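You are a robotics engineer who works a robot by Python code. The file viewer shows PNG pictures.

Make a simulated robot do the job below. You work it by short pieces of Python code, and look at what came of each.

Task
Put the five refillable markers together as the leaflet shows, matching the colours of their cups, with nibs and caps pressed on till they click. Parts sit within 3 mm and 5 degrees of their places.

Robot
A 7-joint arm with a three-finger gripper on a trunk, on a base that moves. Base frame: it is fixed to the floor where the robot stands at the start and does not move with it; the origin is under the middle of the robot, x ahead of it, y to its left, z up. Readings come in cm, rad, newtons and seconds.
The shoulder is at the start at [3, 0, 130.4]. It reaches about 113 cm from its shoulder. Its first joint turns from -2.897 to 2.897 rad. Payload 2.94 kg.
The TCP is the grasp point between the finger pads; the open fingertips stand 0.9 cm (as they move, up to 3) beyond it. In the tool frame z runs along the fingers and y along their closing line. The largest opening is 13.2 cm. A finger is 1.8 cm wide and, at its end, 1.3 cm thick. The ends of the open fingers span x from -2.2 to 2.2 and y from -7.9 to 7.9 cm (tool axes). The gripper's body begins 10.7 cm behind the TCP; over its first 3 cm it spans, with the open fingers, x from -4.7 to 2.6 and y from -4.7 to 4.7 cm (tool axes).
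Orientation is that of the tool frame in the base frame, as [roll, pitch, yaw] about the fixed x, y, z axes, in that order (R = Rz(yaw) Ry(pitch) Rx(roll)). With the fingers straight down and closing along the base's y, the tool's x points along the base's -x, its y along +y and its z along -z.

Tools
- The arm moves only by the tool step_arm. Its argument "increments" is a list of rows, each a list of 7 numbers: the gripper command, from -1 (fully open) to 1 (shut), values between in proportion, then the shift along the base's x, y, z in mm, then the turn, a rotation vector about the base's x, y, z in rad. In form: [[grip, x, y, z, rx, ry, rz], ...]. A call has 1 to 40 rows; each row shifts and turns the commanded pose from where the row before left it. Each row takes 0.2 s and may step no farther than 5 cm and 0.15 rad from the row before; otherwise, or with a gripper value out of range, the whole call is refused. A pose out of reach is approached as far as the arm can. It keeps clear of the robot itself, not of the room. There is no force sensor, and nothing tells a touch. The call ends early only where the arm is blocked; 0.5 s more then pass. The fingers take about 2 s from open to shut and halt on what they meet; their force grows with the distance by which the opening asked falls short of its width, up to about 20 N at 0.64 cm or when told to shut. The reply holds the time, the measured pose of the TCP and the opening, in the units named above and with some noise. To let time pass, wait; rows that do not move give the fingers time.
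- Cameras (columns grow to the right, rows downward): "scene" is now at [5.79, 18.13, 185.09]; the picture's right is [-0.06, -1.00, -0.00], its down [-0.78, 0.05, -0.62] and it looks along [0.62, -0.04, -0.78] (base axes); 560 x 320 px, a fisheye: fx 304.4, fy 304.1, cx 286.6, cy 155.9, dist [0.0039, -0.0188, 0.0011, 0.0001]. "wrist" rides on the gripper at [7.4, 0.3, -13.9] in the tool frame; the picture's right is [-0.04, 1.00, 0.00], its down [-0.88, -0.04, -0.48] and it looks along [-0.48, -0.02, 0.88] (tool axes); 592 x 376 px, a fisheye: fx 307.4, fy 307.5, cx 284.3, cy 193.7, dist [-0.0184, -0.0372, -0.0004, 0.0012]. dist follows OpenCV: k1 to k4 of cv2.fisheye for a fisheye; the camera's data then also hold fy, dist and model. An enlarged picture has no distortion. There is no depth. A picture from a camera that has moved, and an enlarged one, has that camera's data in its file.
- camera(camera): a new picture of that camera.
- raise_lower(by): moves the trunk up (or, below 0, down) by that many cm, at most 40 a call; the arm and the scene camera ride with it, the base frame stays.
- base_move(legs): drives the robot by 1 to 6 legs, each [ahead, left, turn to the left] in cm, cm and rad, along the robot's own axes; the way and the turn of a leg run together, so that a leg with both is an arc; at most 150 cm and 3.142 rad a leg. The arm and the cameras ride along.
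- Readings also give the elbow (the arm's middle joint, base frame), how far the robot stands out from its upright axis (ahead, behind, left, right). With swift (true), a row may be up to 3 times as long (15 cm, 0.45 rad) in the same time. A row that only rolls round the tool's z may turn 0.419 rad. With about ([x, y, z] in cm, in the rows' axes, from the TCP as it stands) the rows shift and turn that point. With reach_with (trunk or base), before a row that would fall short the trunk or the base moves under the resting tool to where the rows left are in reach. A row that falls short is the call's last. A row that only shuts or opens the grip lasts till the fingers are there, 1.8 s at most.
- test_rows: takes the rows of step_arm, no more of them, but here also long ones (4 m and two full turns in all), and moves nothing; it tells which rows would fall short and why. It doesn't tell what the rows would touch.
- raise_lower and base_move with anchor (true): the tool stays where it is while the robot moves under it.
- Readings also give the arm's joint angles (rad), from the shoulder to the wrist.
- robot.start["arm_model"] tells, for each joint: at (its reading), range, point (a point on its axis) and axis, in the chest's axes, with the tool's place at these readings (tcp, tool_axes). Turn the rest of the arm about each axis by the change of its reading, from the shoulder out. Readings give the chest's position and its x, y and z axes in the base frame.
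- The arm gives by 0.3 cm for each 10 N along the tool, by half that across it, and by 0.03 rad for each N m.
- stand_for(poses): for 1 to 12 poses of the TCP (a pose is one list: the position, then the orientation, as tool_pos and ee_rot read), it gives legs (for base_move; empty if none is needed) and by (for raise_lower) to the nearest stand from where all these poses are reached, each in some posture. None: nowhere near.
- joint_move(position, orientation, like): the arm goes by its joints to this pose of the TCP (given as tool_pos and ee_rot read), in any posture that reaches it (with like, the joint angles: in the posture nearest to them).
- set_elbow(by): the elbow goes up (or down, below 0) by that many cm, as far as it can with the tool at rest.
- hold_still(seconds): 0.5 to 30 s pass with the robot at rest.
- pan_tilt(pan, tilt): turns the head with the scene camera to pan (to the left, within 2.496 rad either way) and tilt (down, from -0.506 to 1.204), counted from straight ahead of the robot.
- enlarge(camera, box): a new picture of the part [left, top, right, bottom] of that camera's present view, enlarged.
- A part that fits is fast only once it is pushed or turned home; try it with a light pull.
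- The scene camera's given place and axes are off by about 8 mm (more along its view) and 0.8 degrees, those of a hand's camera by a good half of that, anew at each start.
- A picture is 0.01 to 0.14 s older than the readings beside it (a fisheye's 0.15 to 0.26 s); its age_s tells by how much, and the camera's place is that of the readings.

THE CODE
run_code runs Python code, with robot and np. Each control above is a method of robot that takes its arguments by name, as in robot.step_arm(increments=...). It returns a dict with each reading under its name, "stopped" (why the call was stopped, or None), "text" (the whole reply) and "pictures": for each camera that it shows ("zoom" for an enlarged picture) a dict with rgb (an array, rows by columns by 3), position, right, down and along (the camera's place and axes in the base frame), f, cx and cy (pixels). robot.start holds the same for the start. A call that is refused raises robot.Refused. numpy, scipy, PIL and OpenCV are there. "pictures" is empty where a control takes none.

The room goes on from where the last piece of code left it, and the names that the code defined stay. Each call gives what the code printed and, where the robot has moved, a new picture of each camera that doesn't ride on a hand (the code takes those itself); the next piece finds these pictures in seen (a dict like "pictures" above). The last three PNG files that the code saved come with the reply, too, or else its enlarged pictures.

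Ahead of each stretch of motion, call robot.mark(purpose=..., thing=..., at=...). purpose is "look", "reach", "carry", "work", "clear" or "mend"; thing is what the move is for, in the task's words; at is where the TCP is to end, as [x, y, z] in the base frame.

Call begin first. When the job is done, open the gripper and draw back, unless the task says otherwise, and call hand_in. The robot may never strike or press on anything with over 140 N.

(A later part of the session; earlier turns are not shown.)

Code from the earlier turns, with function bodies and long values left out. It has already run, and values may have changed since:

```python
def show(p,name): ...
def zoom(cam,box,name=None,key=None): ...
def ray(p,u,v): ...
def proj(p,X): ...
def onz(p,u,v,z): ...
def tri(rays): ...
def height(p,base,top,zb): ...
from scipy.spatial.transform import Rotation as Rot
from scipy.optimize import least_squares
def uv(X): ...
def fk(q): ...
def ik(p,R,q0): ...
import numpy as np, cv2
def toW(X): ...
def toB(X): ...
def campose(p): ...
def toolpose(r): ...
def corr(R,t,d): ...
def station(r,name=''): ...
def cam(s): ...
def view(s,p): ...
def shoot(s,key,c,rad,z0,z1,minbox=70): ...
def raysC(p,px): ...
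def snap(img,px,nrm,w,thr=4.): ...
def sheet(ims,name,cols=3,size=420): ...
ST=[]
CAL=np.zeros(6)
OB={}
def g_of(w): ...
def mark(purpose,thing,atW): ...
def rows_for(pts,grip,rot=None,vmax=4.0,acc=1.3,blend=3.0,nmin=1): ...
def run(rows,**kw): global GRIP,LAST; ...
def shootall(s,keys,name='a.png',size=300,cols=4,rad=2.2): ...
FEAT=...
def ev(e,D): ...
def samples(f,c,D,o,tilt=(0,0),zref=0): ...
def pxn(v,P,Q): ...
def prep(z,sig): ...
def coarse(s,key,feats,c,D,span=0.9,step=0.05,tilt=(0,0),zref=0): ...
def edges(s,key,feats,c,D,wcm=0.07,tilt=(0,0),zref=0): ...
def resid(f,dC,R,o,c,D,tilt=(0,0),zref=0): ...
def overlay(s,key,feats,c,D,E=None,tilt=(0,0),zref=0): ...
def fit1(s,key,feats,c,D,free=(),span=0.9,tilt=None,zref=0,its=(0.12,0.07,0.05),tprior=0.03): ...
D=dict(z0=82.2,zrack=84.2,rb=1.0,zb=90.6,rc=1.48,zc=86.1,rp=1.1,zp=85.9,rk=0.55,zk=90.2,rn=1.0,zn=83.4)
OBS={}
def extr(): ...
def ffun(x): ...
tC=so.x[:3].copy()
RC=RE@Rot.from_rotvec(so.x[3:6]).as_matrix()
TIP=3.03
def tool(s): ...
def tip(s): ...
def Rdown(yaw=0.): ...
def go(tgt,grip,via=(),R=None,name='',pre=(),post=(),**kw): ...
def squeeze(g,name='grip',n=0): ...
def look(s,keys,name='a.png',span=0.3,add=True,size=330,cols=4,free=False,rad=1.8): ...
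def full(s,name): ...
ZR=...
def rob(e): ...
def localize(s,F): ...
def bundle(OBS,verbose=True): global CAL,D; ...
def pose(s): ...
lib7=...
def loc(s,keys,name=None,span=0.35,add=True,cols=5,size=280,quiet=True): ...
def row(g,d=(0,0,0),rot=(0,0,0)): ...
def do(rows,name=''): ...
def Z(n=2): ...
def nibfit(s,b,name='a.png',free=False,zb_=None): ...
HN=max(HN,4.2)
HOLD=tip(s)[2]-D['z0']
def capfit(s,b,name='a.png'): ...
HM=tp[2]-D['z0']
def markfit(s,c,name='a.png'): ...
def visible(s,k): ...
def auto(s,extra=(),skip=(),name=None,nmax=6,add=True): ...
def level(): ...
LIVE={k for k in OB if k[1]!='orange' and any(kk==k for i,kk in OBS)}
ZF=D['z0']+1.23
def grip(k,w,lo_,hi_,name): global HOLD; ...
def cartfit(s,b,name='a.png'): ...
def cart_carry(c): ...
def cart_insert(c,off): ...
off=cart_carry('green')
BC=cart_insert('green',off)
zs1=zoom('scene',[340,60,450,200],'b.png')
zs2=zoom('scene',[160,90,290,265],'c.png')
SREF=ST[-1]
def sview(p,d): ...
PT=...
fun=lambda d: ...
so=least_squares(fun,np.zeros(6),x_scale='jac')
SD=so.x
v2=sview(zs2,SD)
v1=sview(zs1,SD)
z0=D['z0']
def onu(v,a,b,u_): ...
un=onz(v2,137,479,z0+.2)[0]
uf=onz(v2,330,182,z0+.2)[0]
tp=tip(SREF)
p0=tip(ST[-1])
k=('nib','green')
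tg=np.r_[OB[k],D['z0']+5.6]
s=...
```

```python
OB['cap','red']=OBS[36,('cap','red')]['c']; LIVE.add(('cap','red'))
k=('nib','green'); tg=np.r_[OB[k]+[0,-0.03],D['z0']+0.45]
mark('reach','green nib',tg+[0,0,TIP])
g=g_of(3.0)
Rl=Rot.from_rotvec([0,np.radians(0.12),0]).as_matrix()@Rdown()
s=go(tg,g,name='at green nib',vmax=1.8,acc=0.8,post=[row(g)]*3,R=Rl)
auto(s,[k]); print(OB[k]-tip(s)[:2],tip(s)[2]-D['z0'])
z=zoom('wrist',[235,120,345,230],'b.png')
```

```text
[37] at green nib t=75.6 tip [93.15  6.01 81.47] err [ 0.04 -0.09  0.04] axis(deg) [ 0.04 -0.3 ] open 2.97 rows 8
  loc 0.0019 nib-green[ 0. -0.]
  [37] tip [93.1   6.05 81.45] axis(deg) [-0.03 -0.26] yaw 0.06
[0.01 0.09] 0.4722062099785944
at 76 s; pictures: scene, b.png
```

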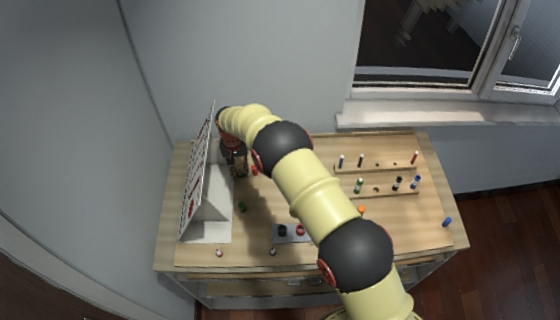

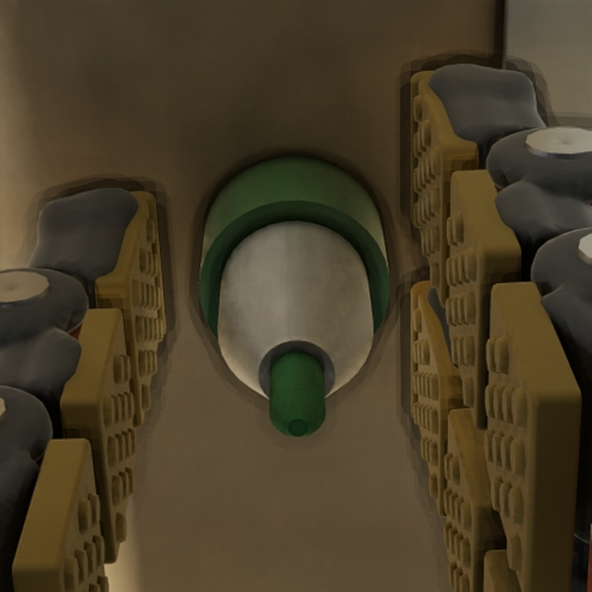

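```python
lib10=r'''
def auto(s,extra=(),skip=(),name=None,nmax=6,add=True):
    tp=tip(s); ks=[k for k in sorted(LIVE,key=lambda k:np.linalg.norm(OB[k]-tp[:2])) if k not in skip and k not in extra and visible(s,k)][:nmax]
    if not ks and not extra: print('  no landmarks'); return {}
    return loc(s,list(extra)+ks,name,add=add,cols=4)
def grip(k,w,lo_,hi_,name):
    global HOLD
    s=ST[-1]; e=OB[k]-tip(s)[:2]-[0,0.03]; g=g_of(w); p=tip(s); R0=tool(s)[0]
    assert np.linalg.norm(e)<0.45,e
    mv=np.linalg.norm(e)>0.09
    rows=[row(g,(e[0],e[1],0)),row(g),row(g),row(g),row(g)] if mv else [row(g),row(g)]
    s=do(rows,name); LIVE.discard(k); F=auto(s)
    if len(F)<2: setpose(s,p+np.r_[e*mv,0],R0)
    HOLD=(tip(s)[2]+p[2])/2-D['z0']; print('HOLD',round(HOLD,2),round(tip(s)[2]-p[2],2)); assert lo_<s['open']<hi_,s['open']
    return s
def setpose(s,tp,Rt):
    Rc=Rt@RC; tc=tp-Rt[:,2]*TIP+Rt@tC; R,t=corr(s['Rc'],s['tc'],CAL); s['d']=np.r_[R.T@(tc-t),Rot.from_matrix(R.T@Rc).as_rotvec()]
def nib_carry(c,via,R=None):
    s=grip(('nib',c),1.3,1.95,2.3,'grip nib'); p0=tip(s); b=BC
    tg=np.r_[b+[0,-0.03],D['zb']+1.13+HOLD+0.45]
    mark('carry',c+' nib',tg+[0,0,TIP])
    s=go(tg,GRIP,via=[p0+[0,0,7.5]]+via+[np.r_[b+[0,1.5],94]],name='nib over barrel',post=Z(3),acc=1.1,blend=2.5)
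    auto(s); return nibfit(s,b)
def nib_on(c,off):
    assert np.linalg.norm(off)<0.4
    tp=tip(ST[-1]); gap=tp[2]-HOLD-D['zb']; mark('carry',c+' nib',[*BC,D['zb']+HOLD+TIP]); dz=gap-0.6
    s=do([row(GRIP,(off[0],off[1],-dz*.24)),row(GRIP,(0,0,-dz*.38)),row(GRIP,(0,0,-dz*.38))]+Z(3),'nib on')
    auto(s,add=False); return nibfit(s,BC)
def nib_press(c,off):
    assert np.linalg.norm(off)<0.25
    tp=tip(ST[-1]); gap=tp[2]-HOLD-D['zb']; mark('work',c+' nib',[*BC,D['zb']+HOLD+TIP]); dz=(gap+0.75-0.1)/4
    s=do([row(GRIP,(off[0],off[1],-0.1))]+[row(GRIP,(0,0,-dz))]*4+Z(3),'nib press')
    auto(s,add=False); print('gap',round(tip(s)[2]-HOLD-D['zb'],2)); a=zoom('wrist',[245,110,335,215])
    s=do([row(GRIP,(0,0,0.5)),row(GRIP,(0,0,0.45)),row(GRIP,(0,0,0.3))]+Z(3),'nib pull')
    auto(s,add=False); print('lifted',round(tip(s)[2]-HOLD-D['zb'],2)); b=zoom('wrist',[245,110,335,215]); sheet([a['rgb'],b['rgb']],'b.png',2,500)
def nib_release(c,w=3.8):
    global BC
    tp=tip(ST[-1]); mark('clear',c+' nib',[*BC,D['zb']+HOLD+TIP])
    s=do([row(GRIP,(0,0,-0.28)),row(GRIP,(0,0,-0.24)),row(GRIP),row(g_of(w)),row(g_of(w))],'release nib'); auto(s,add=False)
    DD=dict(D,zs=D['zb']+D['zn']-D['z0']); s['z']['rel']=zoom('wrist',[245,110,335,215])
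    fb=[('circ','rn','zs','near'),('side','rb','zb-2.5','zs-0.2')]; f=fit1(s,'rel',fb,tip(s)[:2],DD,(),span=0.25); print('collar',f['c'],f['c']-BC,round(f['rms'],4)); BC=f['c']
    return overlay(s,'rel',fb,f['c'],DD,f['E'])
'''
exec(lib10)
off=nib_carry('green',[np.r_[85,-20,93.5]])
```

```text
[38] grip nib t=77.3 tip [93.3   6.1  81.58] open 2.09
  no landmarks
HOLD 0.47 0.0
[39] nib over barrel t=82.2 tip [ 81.77 -36.09  91.74] err [0.01 0.09 0.22] axis(deg) [0.03 0.18] open 2.09 rows 20
  loc 0.0054 bar-black[-0.  0.] cap-black[ 0.   -0.01] bar-blue[0.   0.01] nib-blue[0.   0.01] cart-red[ 0.03 -0.05] cap-red[-0.01 -0.01]
  [39] tip [ 81.76 -36.1   91.7 ] axis(deg) [-0.03  0.15] yaw 0.13
nib [ 81.72 -36.06] rel tip [-0.05  0.04] zlo 91.22 0.003 | barrel [ 81.76 -36.14] 0.0034 | need [ 0.04 -0.08]
at 82 s; pictures: scene, a.png
```

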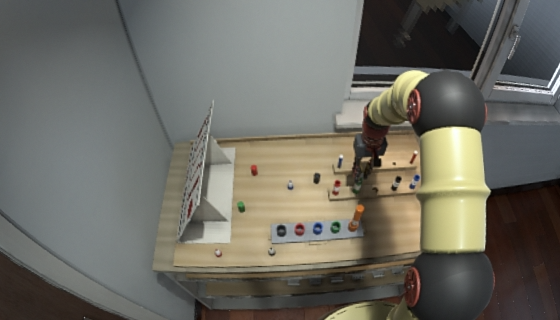

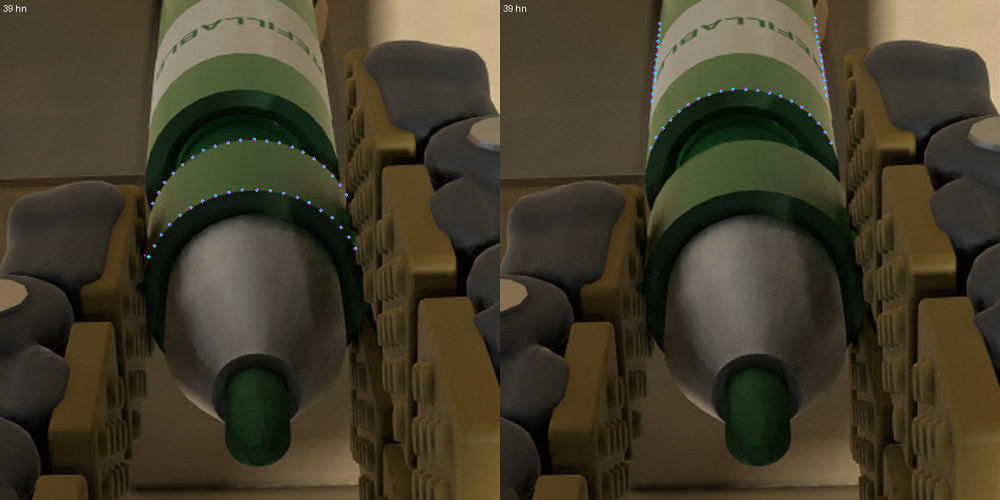

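```python
off=nib_on('green',off)
nib_press('green',off)
```

```text
[40] nib on t=83.4 tip [ 81.83 -36.21  90.5 ] open 2.09
  loc 0.0058 bar-black[0. 0.] cap-black[-0.01 -0.01] bar-blue[0.   0.01] nib-blue[-0.    0.01] cart-red[ 0.03 -0.06]
  [40] tip [ 81.8  -36.16  90.46] axis(deg) [-0.04  0.12] yaw 0.13
nib [ 81.75 -36.12] rel tip [-0.05  0.04] zlo 89.98 0.0039 | barrel [ 81.76 -36.14] 0.0041 | need [ 0.   -0.02]
[41] nib press t=85.1 tip [ 81.93 -36.2   89.91] open 2.09
  loc 0.0053 bar-red[-0. -0.] bar-black[-0.    0.01] cap-black[-0.   -0.01] nib-blue[-0.    0.01] cart-red[ 0.04 -0.05]
  [41] tip [ 81.99 -36.16  89.92] axis(deg) [0.28 0.13] yaw 0.11
gap -0.02
[42] nib pull t=86.4 tip [ 81.74 -36.18  90.41] open 2.09
  loc 0.0052 bar-black[-0.  0.] cap-black[-0.   -0.01] bar-blue[0. 0.] nib-blue[-0.    0.01] cart-red[ 0.04 -0.06]
  [42] tip [ 81.86 -36.19  90.38] axis(deg) [-0.03  0.1 ] yaw 0.14
lifted 0.43
at 86 s; pictures: scene, a.png, b.png
```

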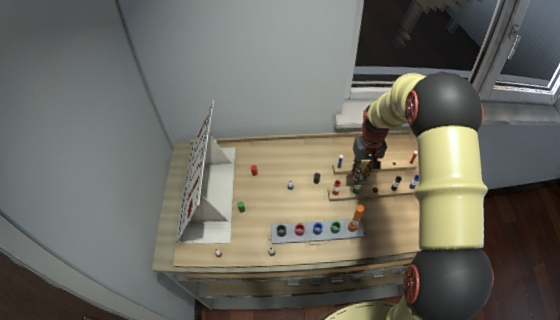

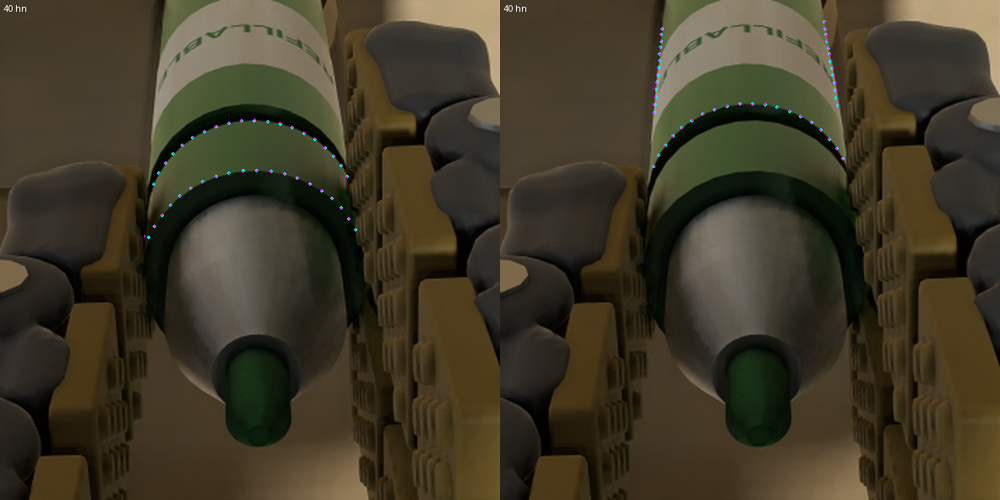

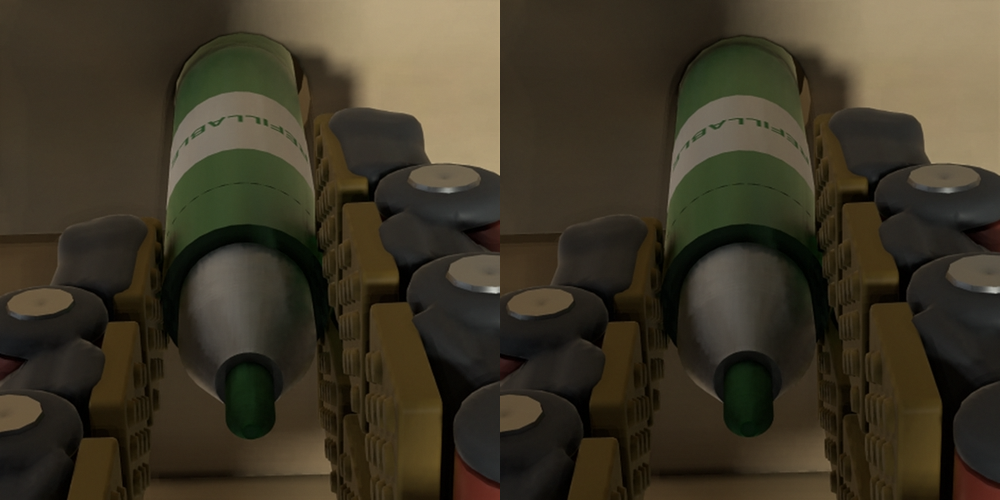

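```python
im=nib_release('green',3.8)
p0=tip(ST[-1]); k=('cap','green'); tg=np.r_[OB[k]+[0,-0.03],D['z0']+1.5]
mark('reach','green cap',tg+[0,0,TIP])
s=go(tg,GRIP,via=[p0+[0,0,7],np.r_[79.5,-22,94],tg+[0,-1,5.5],tg+[0,0,3]],name='at green cap',post=Z(3),blend=2.5,acc=0.9)
auto(s,[k]); print(OB[k]-tip(s)[:2],tip(s)[2]-D['z0'])
z=zoom('wrist',[235,120,345,230]); sheet([im,z['rgb']],'a.png',2,450); full(s,'b.png')
```

```text
[43] release nib t=87.9 tip [ 81.92 -36.25  90.06] open 3.8
  loc 0.0038 bar-red[0. 0.] bar-black[-0. -0.] cap-black[-0. -0.] bar-blue![ 0.06 -0.2 ] nib-blue![0.11 0.12] cart-red![ 0.36 -0.49]
  [43] tip [ 81.87 -36.22  89.88] axis(deg) [0.44 0.1 ] yaw 0.16
collar [ 81.78 -36.14] [0.02 0.01] 0.0034
[44] at green cap t=92.9 tip [78.09  5.01 82.42] err [-0.11 -0.03 -0.06] axis(deg) [ 0.23 -0.03] open 3.8 rows 21
  loc 0.0023 cap-green[-0. -0.] nib-blue[0. 0.]
  [44] tip [78.09  5.12 82.47] axis(deg) [0.29 0.01] yaw 0.08
[ 0.11 -0.05] 1.488857674605967
at 93 s; pictures: scene, a.png, b.png
```

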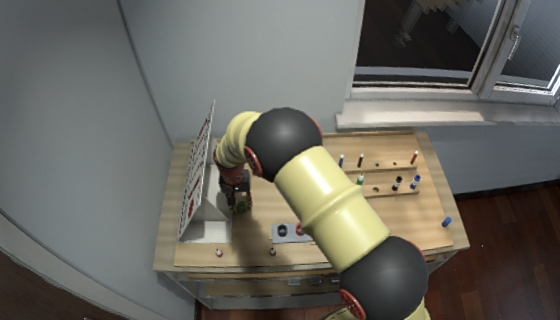

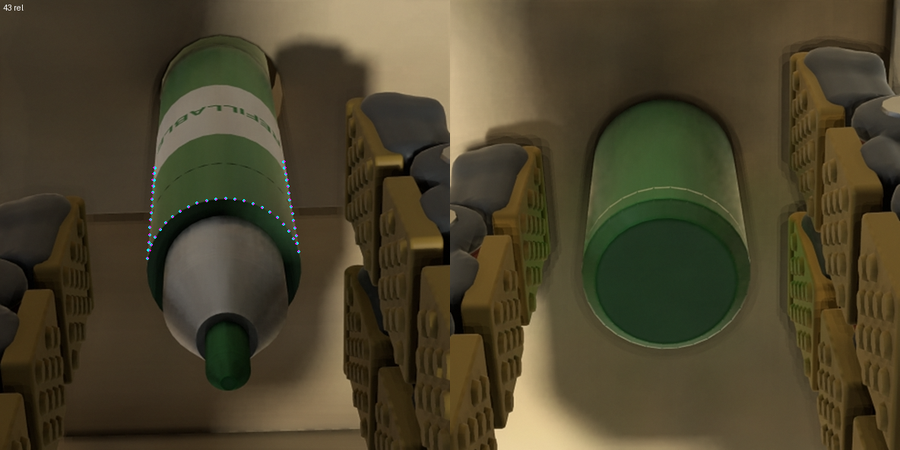

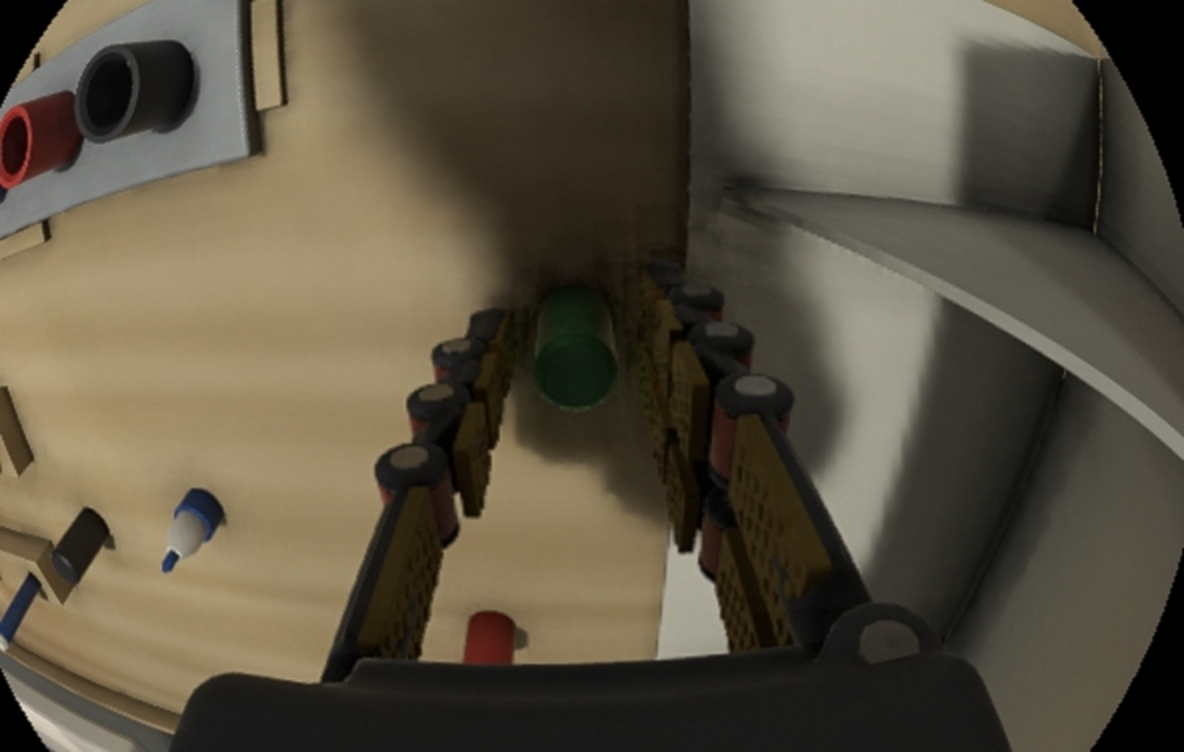

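```python
lib11=r'''
def cap_carry(c,via):
    s=grip(('cap',c),1.4,2.1,2.45,'grip cap'); p0=tip(s); b=BC
    tg=np.r_[b+[0,-0.03],D['zb']+HN+0.4+HOLD]; dn=(via[-1][:2]-b)/np.linalg.norm(via[-1][:2]-b)
    mark('carry',c+' cap',tg+[0,0,TIP])
    s=go(tg,GRIP,via=[p0+[0,0,6]]+via+[np.r_[b+dn*1.0,tg[2]+1.3]],name='cap over nib',post=Z(3),acc=1.1,blend=2.5)
    auto(s); return capfit(s,b)
def cap_on(c,off,gap):
    assert np.linalg.norm(off)<0.45
    tp=tip(ST[-1]); mark('carry',c+' cap',[*(tp[:2]+off),tp[2]-gap+TIP]); dz=gap-0.75
    s=do([row(GRIP,(off[0],off[1],-dz*.15))]+[row(GRIP,(0,0,-dz*x)) for x in (.25,.27,.22,.11)]+Z(3),'cap on')
    auto(s,add=False); return capfit(s,BC)
def cap_press(c,off,gap):
    global HM
    assert np.linalg.norm(off)<0.25
    tp=tip(ST[-1]); mark('work',c+' cap',[*(tp[:2]+off),tp[2]-gap+TIP]); dz=(gap+0.75-0.12)/4
    s=do([row(GRIP,(off[0],off[1],-0.12))]+[row(GRIP,(0,0,-dz))]*4+Z(3),'cap press')
    auto(s,add=False); zs=D['zb']+D['zn']-D['z0']; print('gap',round(tip(s)[2]-HOLD-zs,2)); a=zoom('wrist',[245,100,335,215]); HM=zs-D['z0']+HOLD
    s=do([row(GRIP,(0,0,0.5)),row(GRIP,(0,0,0.55)),row(GRIP,(0,0,0.5))]+Z(3),'cap pull')
    auto(s,add=False); print('lifted',round(tip(s)[2]-HOLD-zs,2)); b=zoom('wrist',[245,100,335,215]); sheet([a['rgb'],b['rgb']],'b.png',2,500)
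def marker_carry(c,via=()):
    p0=tip(ST[-1]); cu=OB['cup',c]; tg=np.r_[cu+[0.03,-0.03],D['zc']+0.7+HM]; fr=(via[-1] if len(via) else p0)[:2]; dn=(fr-cu)/np.linalg.norm(fr-cu)
    mark('carry',c+' marker',tg+[0,0,TIP]); LIVE.discard(('cup',c))
    s=go(tg,GRIP,via=[p0+[0,0,5]]+list(via)+[np.r_[cu+1.5*dn,tg[2]+1]],name='marker over cup',post=Z(3),blend=2.5,vmax=3.5,acc=1.1)
    auto(s); return markfit(s,cu)
def marker_in(c,off,cc):
    assert np.linalg.norm(off)<0.4
    tp=tip(ST[-1]); dz=tp[2]-HM-ZF+0.05; mark('carry',c+' marker',[*cc,ZF+HM+TIP])
    st=np.array([0.25,0.4,0.6,0.8,0.8,0.6,0.35,0.2]); st*=dz/st.sum(); e2=cc+[0.02,-0.03]-(tp[:2]+off)
    rows=[row(GRIP,(off[0],off[1],-st[0]))]+[row(GRIP,(0,0,-x)) for x in st[1:4]]+[row(GRIP,(e2[0]/4,e2[1]/4,-x)) for x in st[4:]]+Z(3)
    s=do(rows,'marker in'); auto(s,add=False); print('foot above floor',round(tip(s)[2]-HM-ZF,2)); a=zoom('wrist',[245,90,335,215])
    assert tip(s)[2]-HM-ZF<0.3
    mark('clear',c+' marker',tip(s)+[0,0,TIP+4])
    s=do([row(g_of(3.4)),row(g_of(3.4))],'release marker'); auto(s,add=False); b=zoom('wrist',[245,90,335,215]); sheet([a['rgb'],b['rgb']],'b.png',2,500)
def to_cart(c):
    p0=tip(ST[-1]); k=('cart',c); tg=np.r_[OB[k]+[0,-0.03],D['zkt']-1.5]; dn=(p0[:2]-tg[:2])/np.linalg.norm(p0[:2]-tg[:2])
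    mark('reach',c+' cartridge',tg+[0,0,TIP])
    s=go(tg,GRIP,via=[p0+[0,0,6.5],tg+np.r_[1.2*dn,7.5],tg+[0,0,3]],name='at cart',post=Z(3),blend=3,acc=1.1,R=level())
    auto(s,[k]); print(OB[k]-tip(s)[:2],tip(s)[2]-D['zkt']); zoom('wrist',[235,120,345,230],'c.png')
'''
exec(lib11)
off,gap=cap_carry('green',[np.r_[79.5,-8,93],np.r_[81,-26,97.2]])
```

```text
[45] grip cap t=94.6 tip [78.13  5.09 82.38] open 2.21
  loc 0.0017 nib-blue[-0.  0.]
  [45] tip [78.16  4.99 82.43] axis(deg) [ 0.14 -0.24] yaw 0.08
HOLD 1.49 0.0
[46] cap over nib t=99.1 tip [ 81.78 -36.26  96.  ] err [ 0.01 -0.09 -0.02] axis(deg) [-0.1  -0.01] open 2.21 rows 19
  loc 0.0049 bar-black[-0.  0.] cap-black[ 0.   -0.01] bar-blue[-0.  0.] nib-blue[0.   0.01] cart-red[-0.  0.] cap-red[-0.01 -0.01]
  [46] tip [ 81.87 -36.31  96.07] axis(deg) [ 0.03 -0.06] yaw 0.11
cap [ 81.91 -36.27] rel tip [0.03 0.04] zlo 94.58 seat 90.86 0.0031 | collar [ 81.78 -36.14] 0.0045 | need [-0.12  0.13]
at 99 s; pictures: scene, a.png
```

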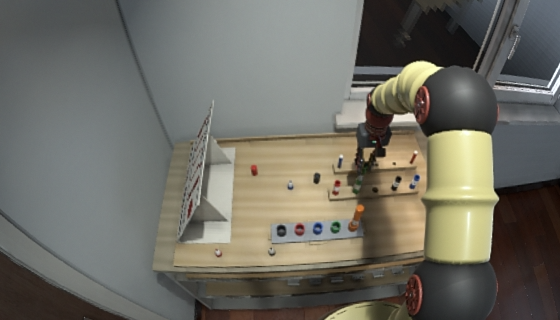

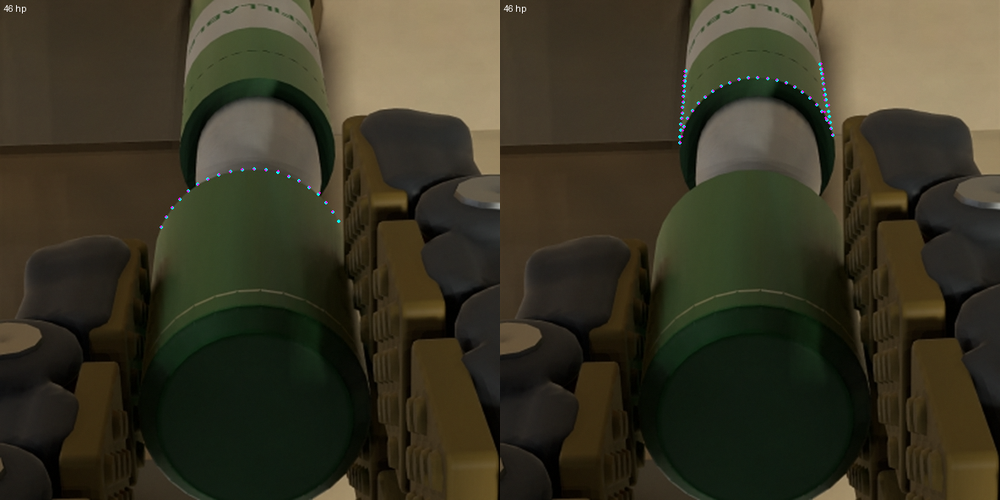

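```python
off,gap=cap_on('green',off,gap)
cap_press('green',off,gap)
```

```text
[47] cap on t=100.8 tip [ 81.81 -36.02  93.18] open 2.21
  loc 0.005 cap-black[-0.   -0.01] bar-black[0. 0.] bar-blue[-0.  0.] nib-blue[-0.    0.01] cart-red[ 0.02 -0.03] cap-red![0.1 0.2]
  [47] tip [ 81.75 -36.07  93.09] axis(deg) [ 0.02 -0.09] yaw 0.11
cap [ 81.77 -36.02] rel tip [0.03 0.04] zlo 91.6 seat 90.86 0.0016 | collar [ 81.78 -36.09] 0.0045 | need [ 0.01 -0.06]
[48] cap press t=102.5 tip [ 81.81 -36.22  92.19] open 2.21
  loc 0.0058 bar-black[-0.  0.] cap-black[ 0.   -0.01] bar-blue[-0.    0.01] nib-blue[0.   0.01] cart-red[ 0.01 -0.01] cap-red[-0.01 -0.01]
  [48] tip [ 81.87 -36.17  92.16] axis(deg) [ 0.2  -0.05] yaw 0.08
gap -0.2
[49] cap pull t=104.0 tip [ 81.61 -36.19  93.18] open 2.21
  loc 0.0058 bar-black[0. 0.] cap-black[ 0.   -0.01] bar-blue[-0.    0.01] nib-blue[-0.    0.01] cart-red[ 0.   -0.01] cap-red[-0.01 -0.  ]
  [49] tip [ 81.73 -36.19  93.09] axis(deg) [0.08 0.02] yaw 0.12
lifted 0.74
at 104 s; pictures: scene, a.png, b.png
```

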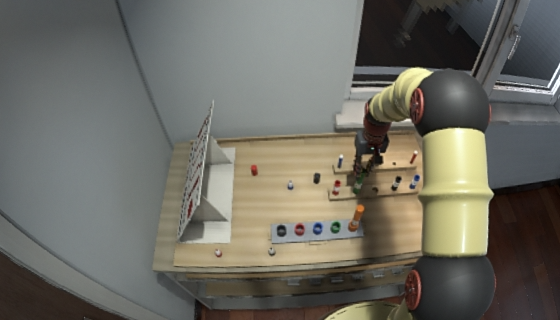

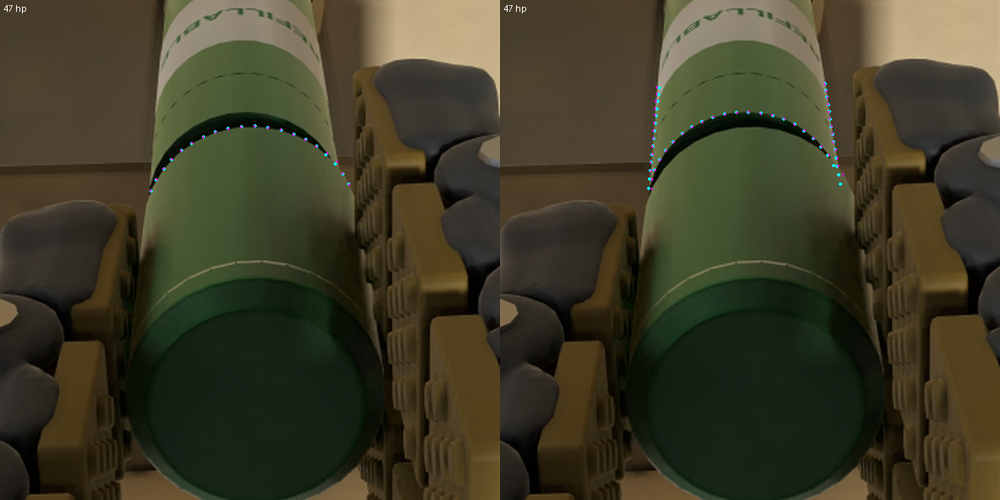

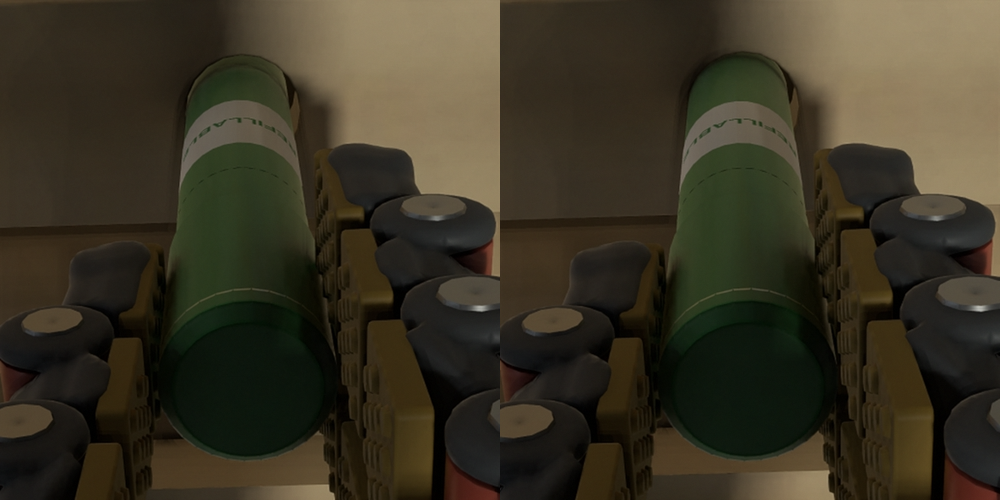

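```python
def rehold():
    global HM,HOLD
    HM=tip(ST[-2])[2]-D['z0']+0.02; HOLD=HM-(D['zb']+D['zn']-2*D['z0']); print('HM',HM,'HOLD',HOLD)
rehold()
off,cc=marker_carry('green')
```

```text
HM 11.19866102379466 HOLD 1.3135441292202081
[50] marker over cup t=107.3 tip [ 67.87 -26.38  97.29] err [ 0.05  0.08 -0.  ] axis(deg) [ 0.09 -0.03] open 2.21 rows 12
  loc 0.0076 cup-red[-0. -0.] cup-black[ 0.01 -0.  ] bar-black[0. 0.] bar-blue[-0.02  0.  ] cap-red[-0.03  0.01] cart-red[ 0.04 -0.05]
  [50] tip [ 67.81 -26.39  97.33] axis(deg) [-0.03 -0.09] yaw 0.15
foot [ 67.69 -26.38] rel tip [-0.12  0.  ] tilt deg [-0.43  0.11] zlo 86.13 0.0025 | cup [ 67.79 -26.42] [-0.    0.01] 0.0014 | need [ 0.1  -0.03]
at 107 s; pictures: scene, a.png
```

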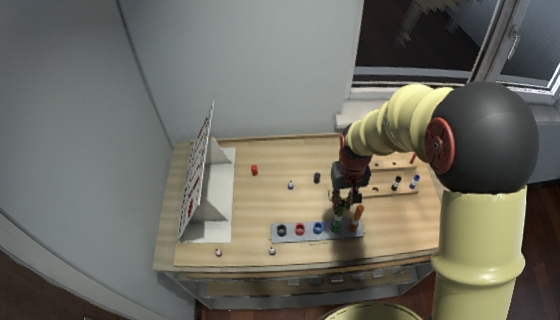

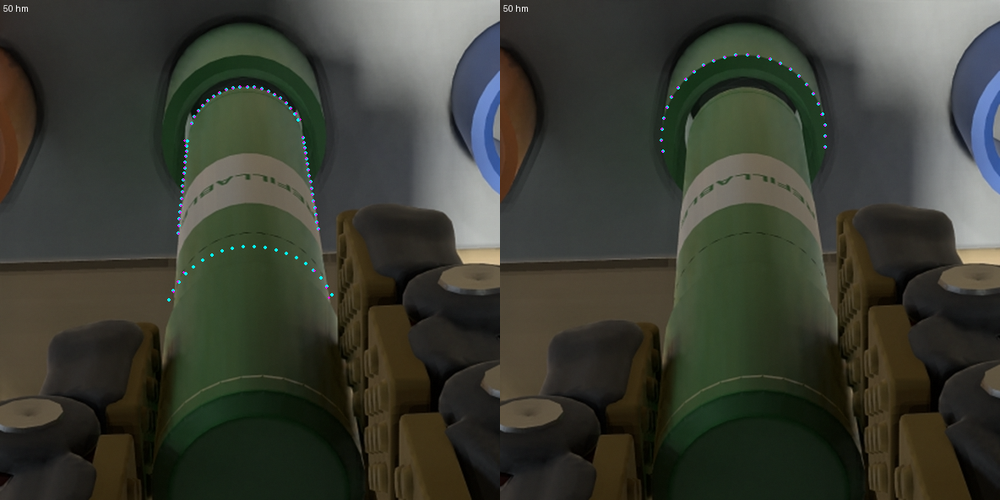

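```python
marker_in('green',off-[0.04,0],cc)
to_cart('blue')
```

```text
[51] marker in t=109.6 tip [ 67.83 -26.45  93.34] open 2.21
  loc 0.0062 cup-red[0. 0.] cup-black[ 0.01 -0.01] bar-black[-0.  0.] bar-blue[-0.   -0.01] cap-red[-0.01  0.01]
  [51] tip [ 67.83 -26.43  93.39] axis(deg) [ 0.09 -0.14] yaw 0.11
foot above floor -0.01
[52] release marker t=110.8 tip [ 67.82 -26.45  93.3 ] open 3.37
  loc 0.0055 cup-red[0. 0.] cup-black[ 0.01 -0.01] bar-black[-0.  0.] bar-blue[-0.01 -0.  ] cap-red[-0.01  0.01]
  [52] tip [ 67.82 -26.43  93.34] axis(deg) [ 0.   -0.19] yaw 0.12
[53] at cart t=114.1 tip [ 92.71 -31.92  88.66] err [-0.02 -0.23 -0.02] axis(deg) [-0.06 -0.18] open 3.37 rows 16
  loc 0.0052 cart-blue[-0.01 -0.  ] cart-black[0. 0.] cap-black[ 0.   -0.01] nib-blue[-0.  0.]
  [53] tip [ 92.72 -31.8   88.65] axis(deg) [-0.09 -0.19] yaw 0.1
[0.01 0.14] -1.5322506415020882
at 114 s; pictures: scene, b.png, c.png
```

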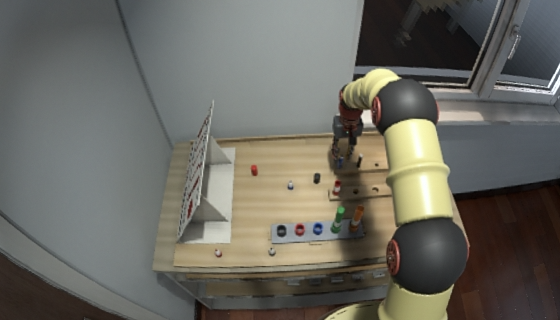

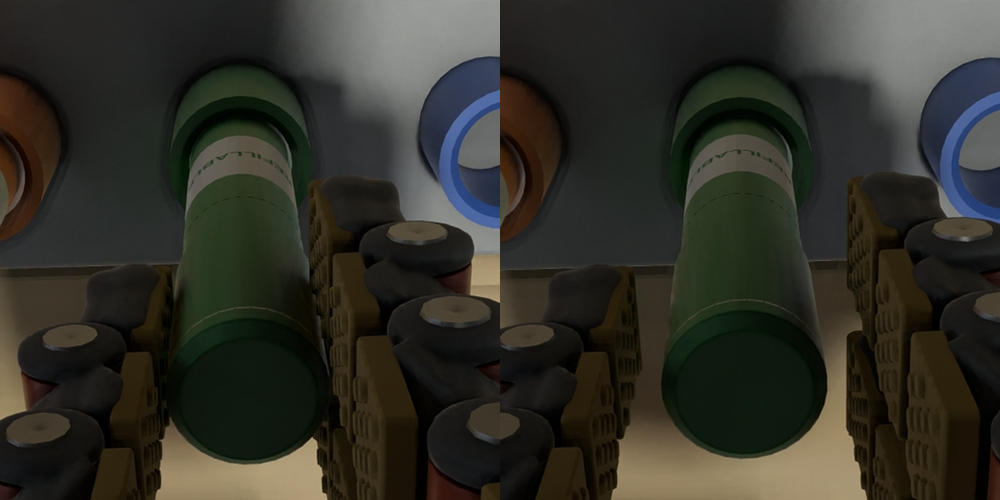

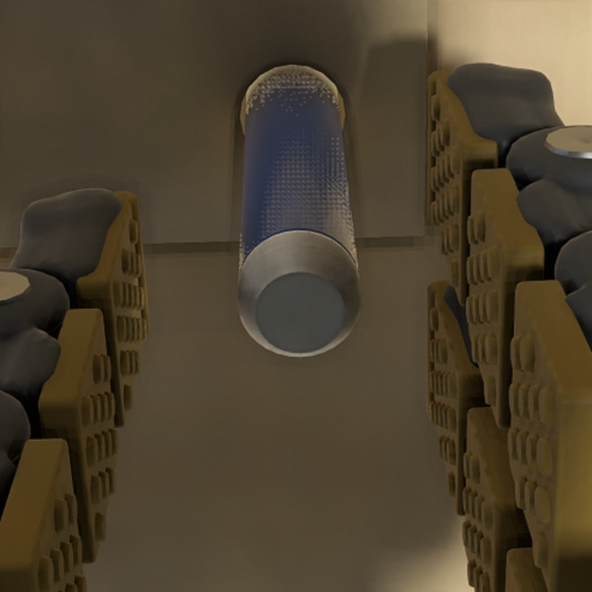

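```python
off=cart_carry('blue')
```

```text
[54] grip cart t=115.3 tip [ 92.71 -31.7   88.69] open 1.22
  loc 0.0058 cart-black[-0.01  0.  ] cap-black[ 0. -0.] nib-blue[-0. -0.]
  [54] tip [ 92.73 -31.63  88.7 ] axis(deg) [ 0.28 -0.23] yaw 0.15
HOLD 7.7 0.05
[55] cart over barrel t=119.2 tip [ 81.7  -58.43  98.12] err [0.23 0.13 0.05] axis(deg) [ 0.38 -0.19] open 1.22 rows 16
  loc 0.0044 bar-black[0. 0.] cart-black[ 0. -0.] bar-red[0. 0.] cap-black[-0.   -0.01]
  [55] tip [ 81.57 -58.6   98.09] axis(deg) [ 0.31 -0.18] yaw 0.11
end [ 81.59 -58.61] rel tip [ 0.02 -0.01] tilt [-0.19  0.41] 0.0082 | barrel [ 81.48 -58.52] [0.   0.01] 0.0011 | need [-0.11  0.09]
at 119 s; pictures: scene, a.png
```

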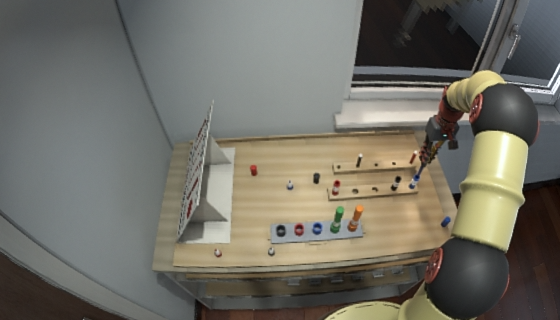

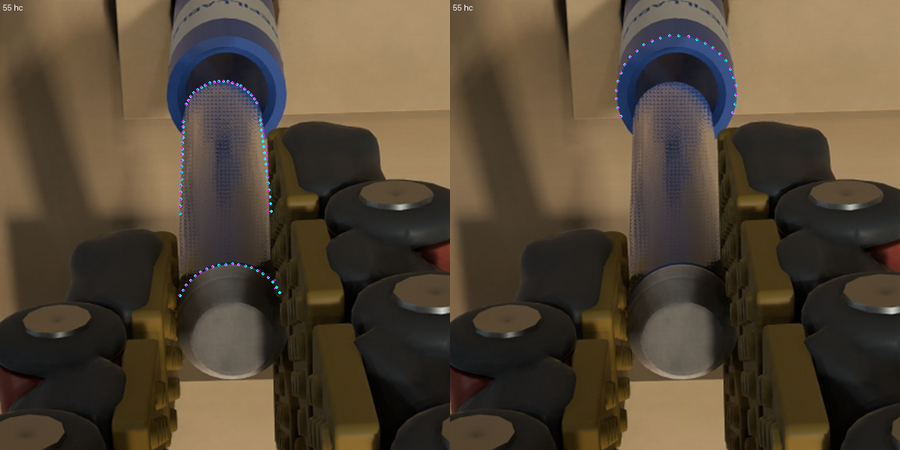

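```python
BC=cart_insert('blue',off)
def to_nib(c,via,w=3.6):
    p0=tip(ST[-1]); k=('nib',c); tg=np.r_[OB[k]+[0,-0.03],D['z0']+0.45]; dn=(via[-1][:2]-tg[:2])/np.linalg.norm(via[-1][:2]-tg[:2])
    mark('reach',c+' nib',tg+[0,0,TIP])
    s=go(tg,g_of(w),via=[p0+[0,0,4.5]]+via+[tg+np.r_[dn*1.0,8.5],tg+[0,0,4.5]],name='at nib',post=[row(g_of(w))]*3,blend=2.5,acc=0.8,R=level())
    auto(s,[k]); print(OB[k]-tip(s)[:2],tip(s)[2]-D['z0']); zoom('wrist',[235,120,345,230],'c.png')
to_nib('blue',[np.r_[85,-24,93.5]])
```

```text
[56] cart in t=121.8 tip [ 81.32 -58.48  89.84] open 1.22
  loc 0.0038 cart-black[-0.  0.]
  [56] tip [ 81.33 -58.53  89.83] axis(deg) [ 0.34 -0.2 ] yaw 0.03
[57] release cart t=122.8 tip [ 81.35 -58.46  89.83] open 3.57
  loc 0.0041 cart-black[0. 0.]
  [57] tip [ 81.36 -58.5   89.82] axis(deg) [ 0.27 -0.12] yaw 0.04
barrel [ 81.42 -58.56] [-0.05 -0.04] 0.0007352536951136727
[58] at nib t=128.0 tip [ 86.46 -12.74  81.34] err [-0.01 -0.01 -0.08] axis(deg) [ 0.18 -0.06] open 3.57 rows 22
  loc 0.0038 nib-blue[ 0. -0.] cap-black[-0.  0.] cap-red[-0. -0.]
  [58] tip [ 86.5  -12.6   81.37] axis(deg) [0.23 0.04] yaw 0.1
[-0.03 -0.11] 0.3913015408007823
at 128 s; pictures: scene, a.png, c.png
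```

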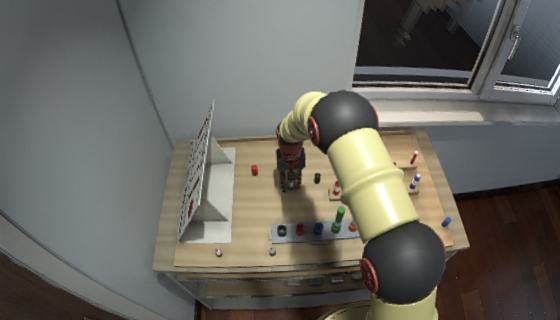

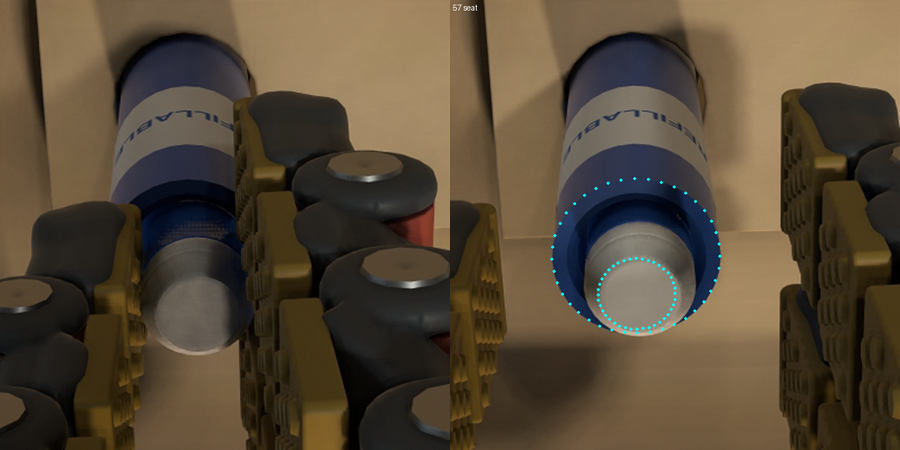

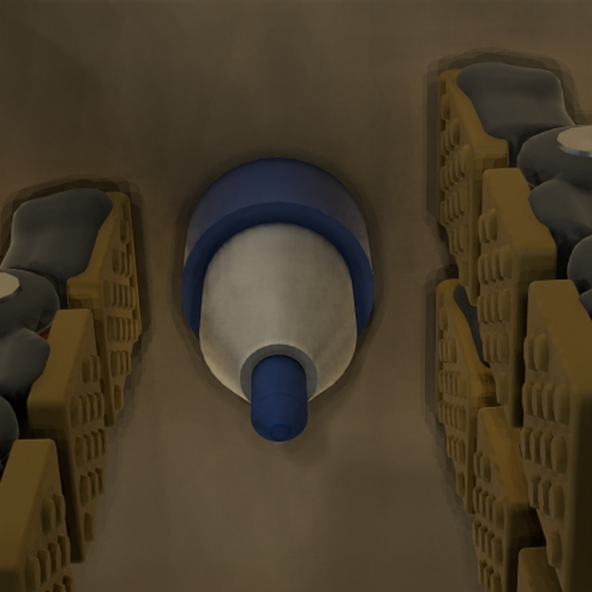

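```python
off=nib_carry('blue',[np.r_[85,-22,93.5]])
s=ST[-1]
D.update(rh=1.2,rhc=0.76,zh=83.0); FEAT['hole']=[('circ','rh','zh','all')]; FEAT['chole']=[('circ','rhc','zh','all')]; ZR['hole']=ZR['chole']=(82.8,83.2)
ims=[]
for c in ('orange','green','blue'):
    for a,b_ in (('hole','bar'),('chole','cart')):
        if (a,c)==('hole','blue'): continue
        k=(a,c); OB[k]=OB[b_,c].copy()
        if not visible(s,k): print('hidden',k); continue
        shoot(s,k,OB[k],1.8,82.5,83.5,minbox=40); f=fit1(s,k,FEAT[a],OB[k],D,(FEAT[a][0][1],),span=0.4); print(k,f['c']-OB[k],f['D'][FEAT[a][0][1]],f['rms'])
        ims.append(overlay(s,k,FEAT[a],f['c'],f['D'],f['E']))
sheet(ims,'b.png',4,300); full(s,'c.png')
```

```text
[59] grip nib t=129.7 tip [ 86.43 -12.95  81.35] open 2.12
  loc 0.0031 cap-black[0. 0.] cap-red[-0. -0.]
  [59] tip [ 86.38 -12.86  81.42] axis(deg) [ 0.05 -0.05] yaw 0.08
HOLD 0.42 0.05
[60] nib over barrel t=134.5 tip [ 81.53 -58.57  91.43] err [ 0.11  0.03 -0.03] axis(deg) [ 0.16 -0.03] open 2.12 rows 20
  loc 0.0027 cart-black[0. 0.]
  [60] tip [ 81.53 -58.64  91.41] axis(deg) [ 0.12 -0.14] yaw 0.01
nib [ 81.62 -58.6 ] rel tip [0.09 0.03] zlo 90.99 0.0031 | barrel [ 81.52 -58.46] 0.0061 | need [-0.1   0.14]
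('hole', 'orange') [ 0.02 -0.  ] 1.196509917297231 0.005269747424689242
hidden ('chole', 'orange')
('hole', 'green') [ 0.01 -0.05] 1.1921312977268206 0.004051325034916044
hidden ('chole', 'green')
('chole', 'blue') [0.27 0.35] 0.7803427311949803 0.0017387885930150691
at 135 s; pictures: scene, a.png, b.png, c.png
```

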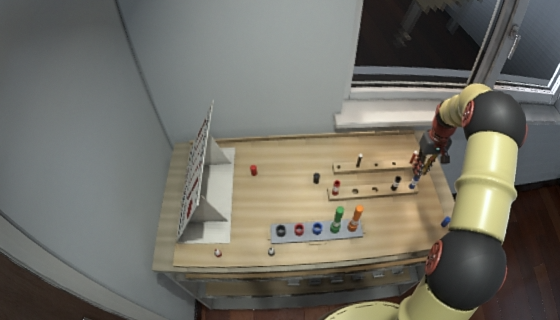

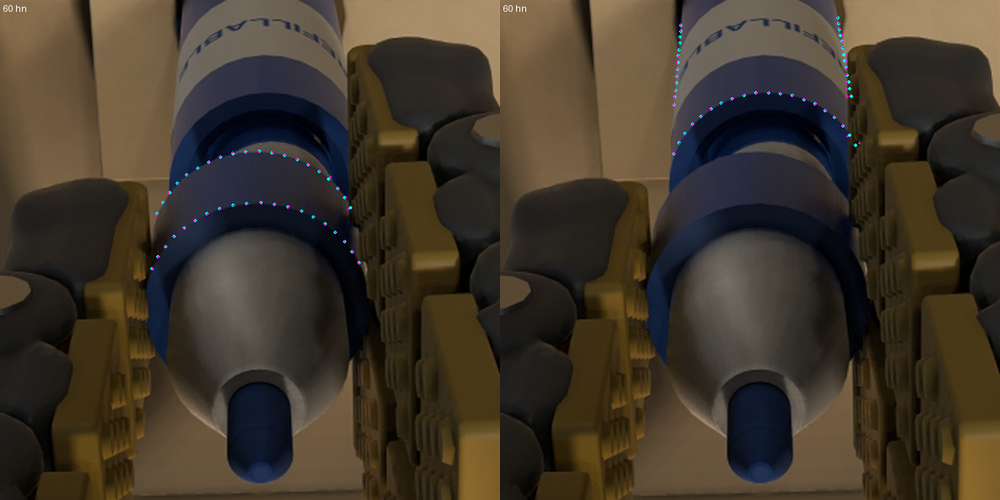

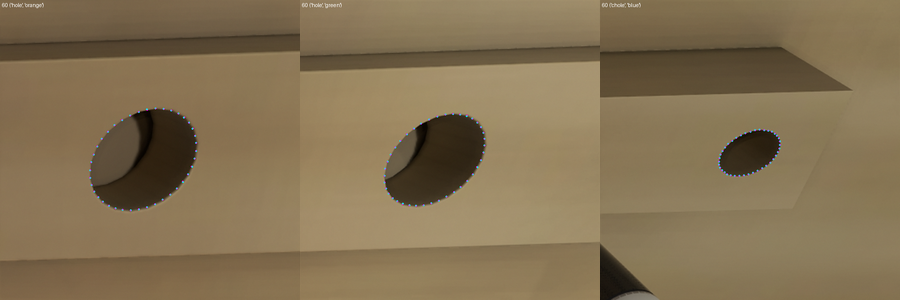

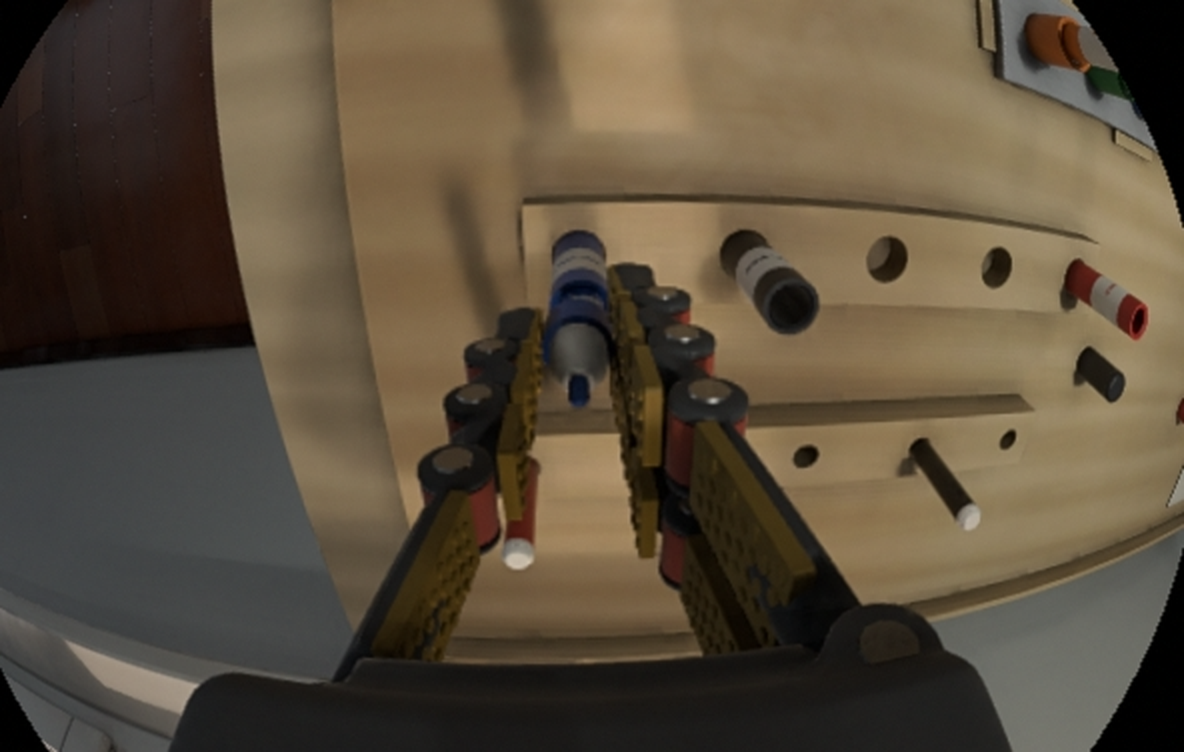

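```python
LIVE|={('hole','orange'),('hole','green')}
lib7b=lib7.replace("if k[0]!='cup' else 2.1","if k[0]!='cup' else 2.1"); 
s=ST[-1]; auto(s,[('bar','black')],add=False); off=nibfit(s,BC,None)
off=nib_on('blue',off)
nib_press('blue',off)
```

```text
loc 0.0053 bar-black[0.   0.01] hole-orange[-0.01 -0.  ] cart-black[0.01 0.  ] hole-green[ 0.   -0.01]
  [60] tip [ 81.49 -58.7   91.41] axis(deg) [0.12 0.07] yaw 0.02
nib [ 81.58 -58.67] rel tip [0.1  0.03] zlo 90.99 0.0035 | barrel [ 81.48 -58.5 ] 0.0054 | need [-0.11  0.17]
[61] nib on t=135.8 tip [ 81.46 -58.37  90.54] open 2.12
  loc 0.0043 hole-orange[-0.  0.] cart-black[0.   0.01] hole-green[ 0.   -0.01]
  [61] tip [ 81.44 -58.34  90.55] axis(deg) [0.09 0.06] yaw 0.04
nib [ 81.53 -58.31] rel tip [0.09 0.03] zlo 90.13 0.004 | barrel [ 81.49 -58.47] 0.0049 | need [-0.04 -0.17]
[62] nib press t=137.5 tip [ 81.45 -58.64  89.89] open 2.08
  loc 0.006 hole-orange[-0.    0.01] cart-black[0.01 0.01] hole-green[-0.01 -0.01]
  [62] tip [ 81.52 -58.58  89.84] axis(deg) [0.26 0.  ] yaw 0.03
gap -0.04
[63] nib pull t=138.8 tip [ 81.36 -58.55  90.31] open 2.08
  loc 0.0039 hole-orange[-0.  0.] cart-black[0.01 0.  ] hole-green[-0.   -0.01]
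  [63] tip [ 81.35 -58.49  90.3 ] axis(deg) [0.14 0.08] yaw 0.04
lifted 0.41
at 139 s; pictures: scene, a.png, b.png
```

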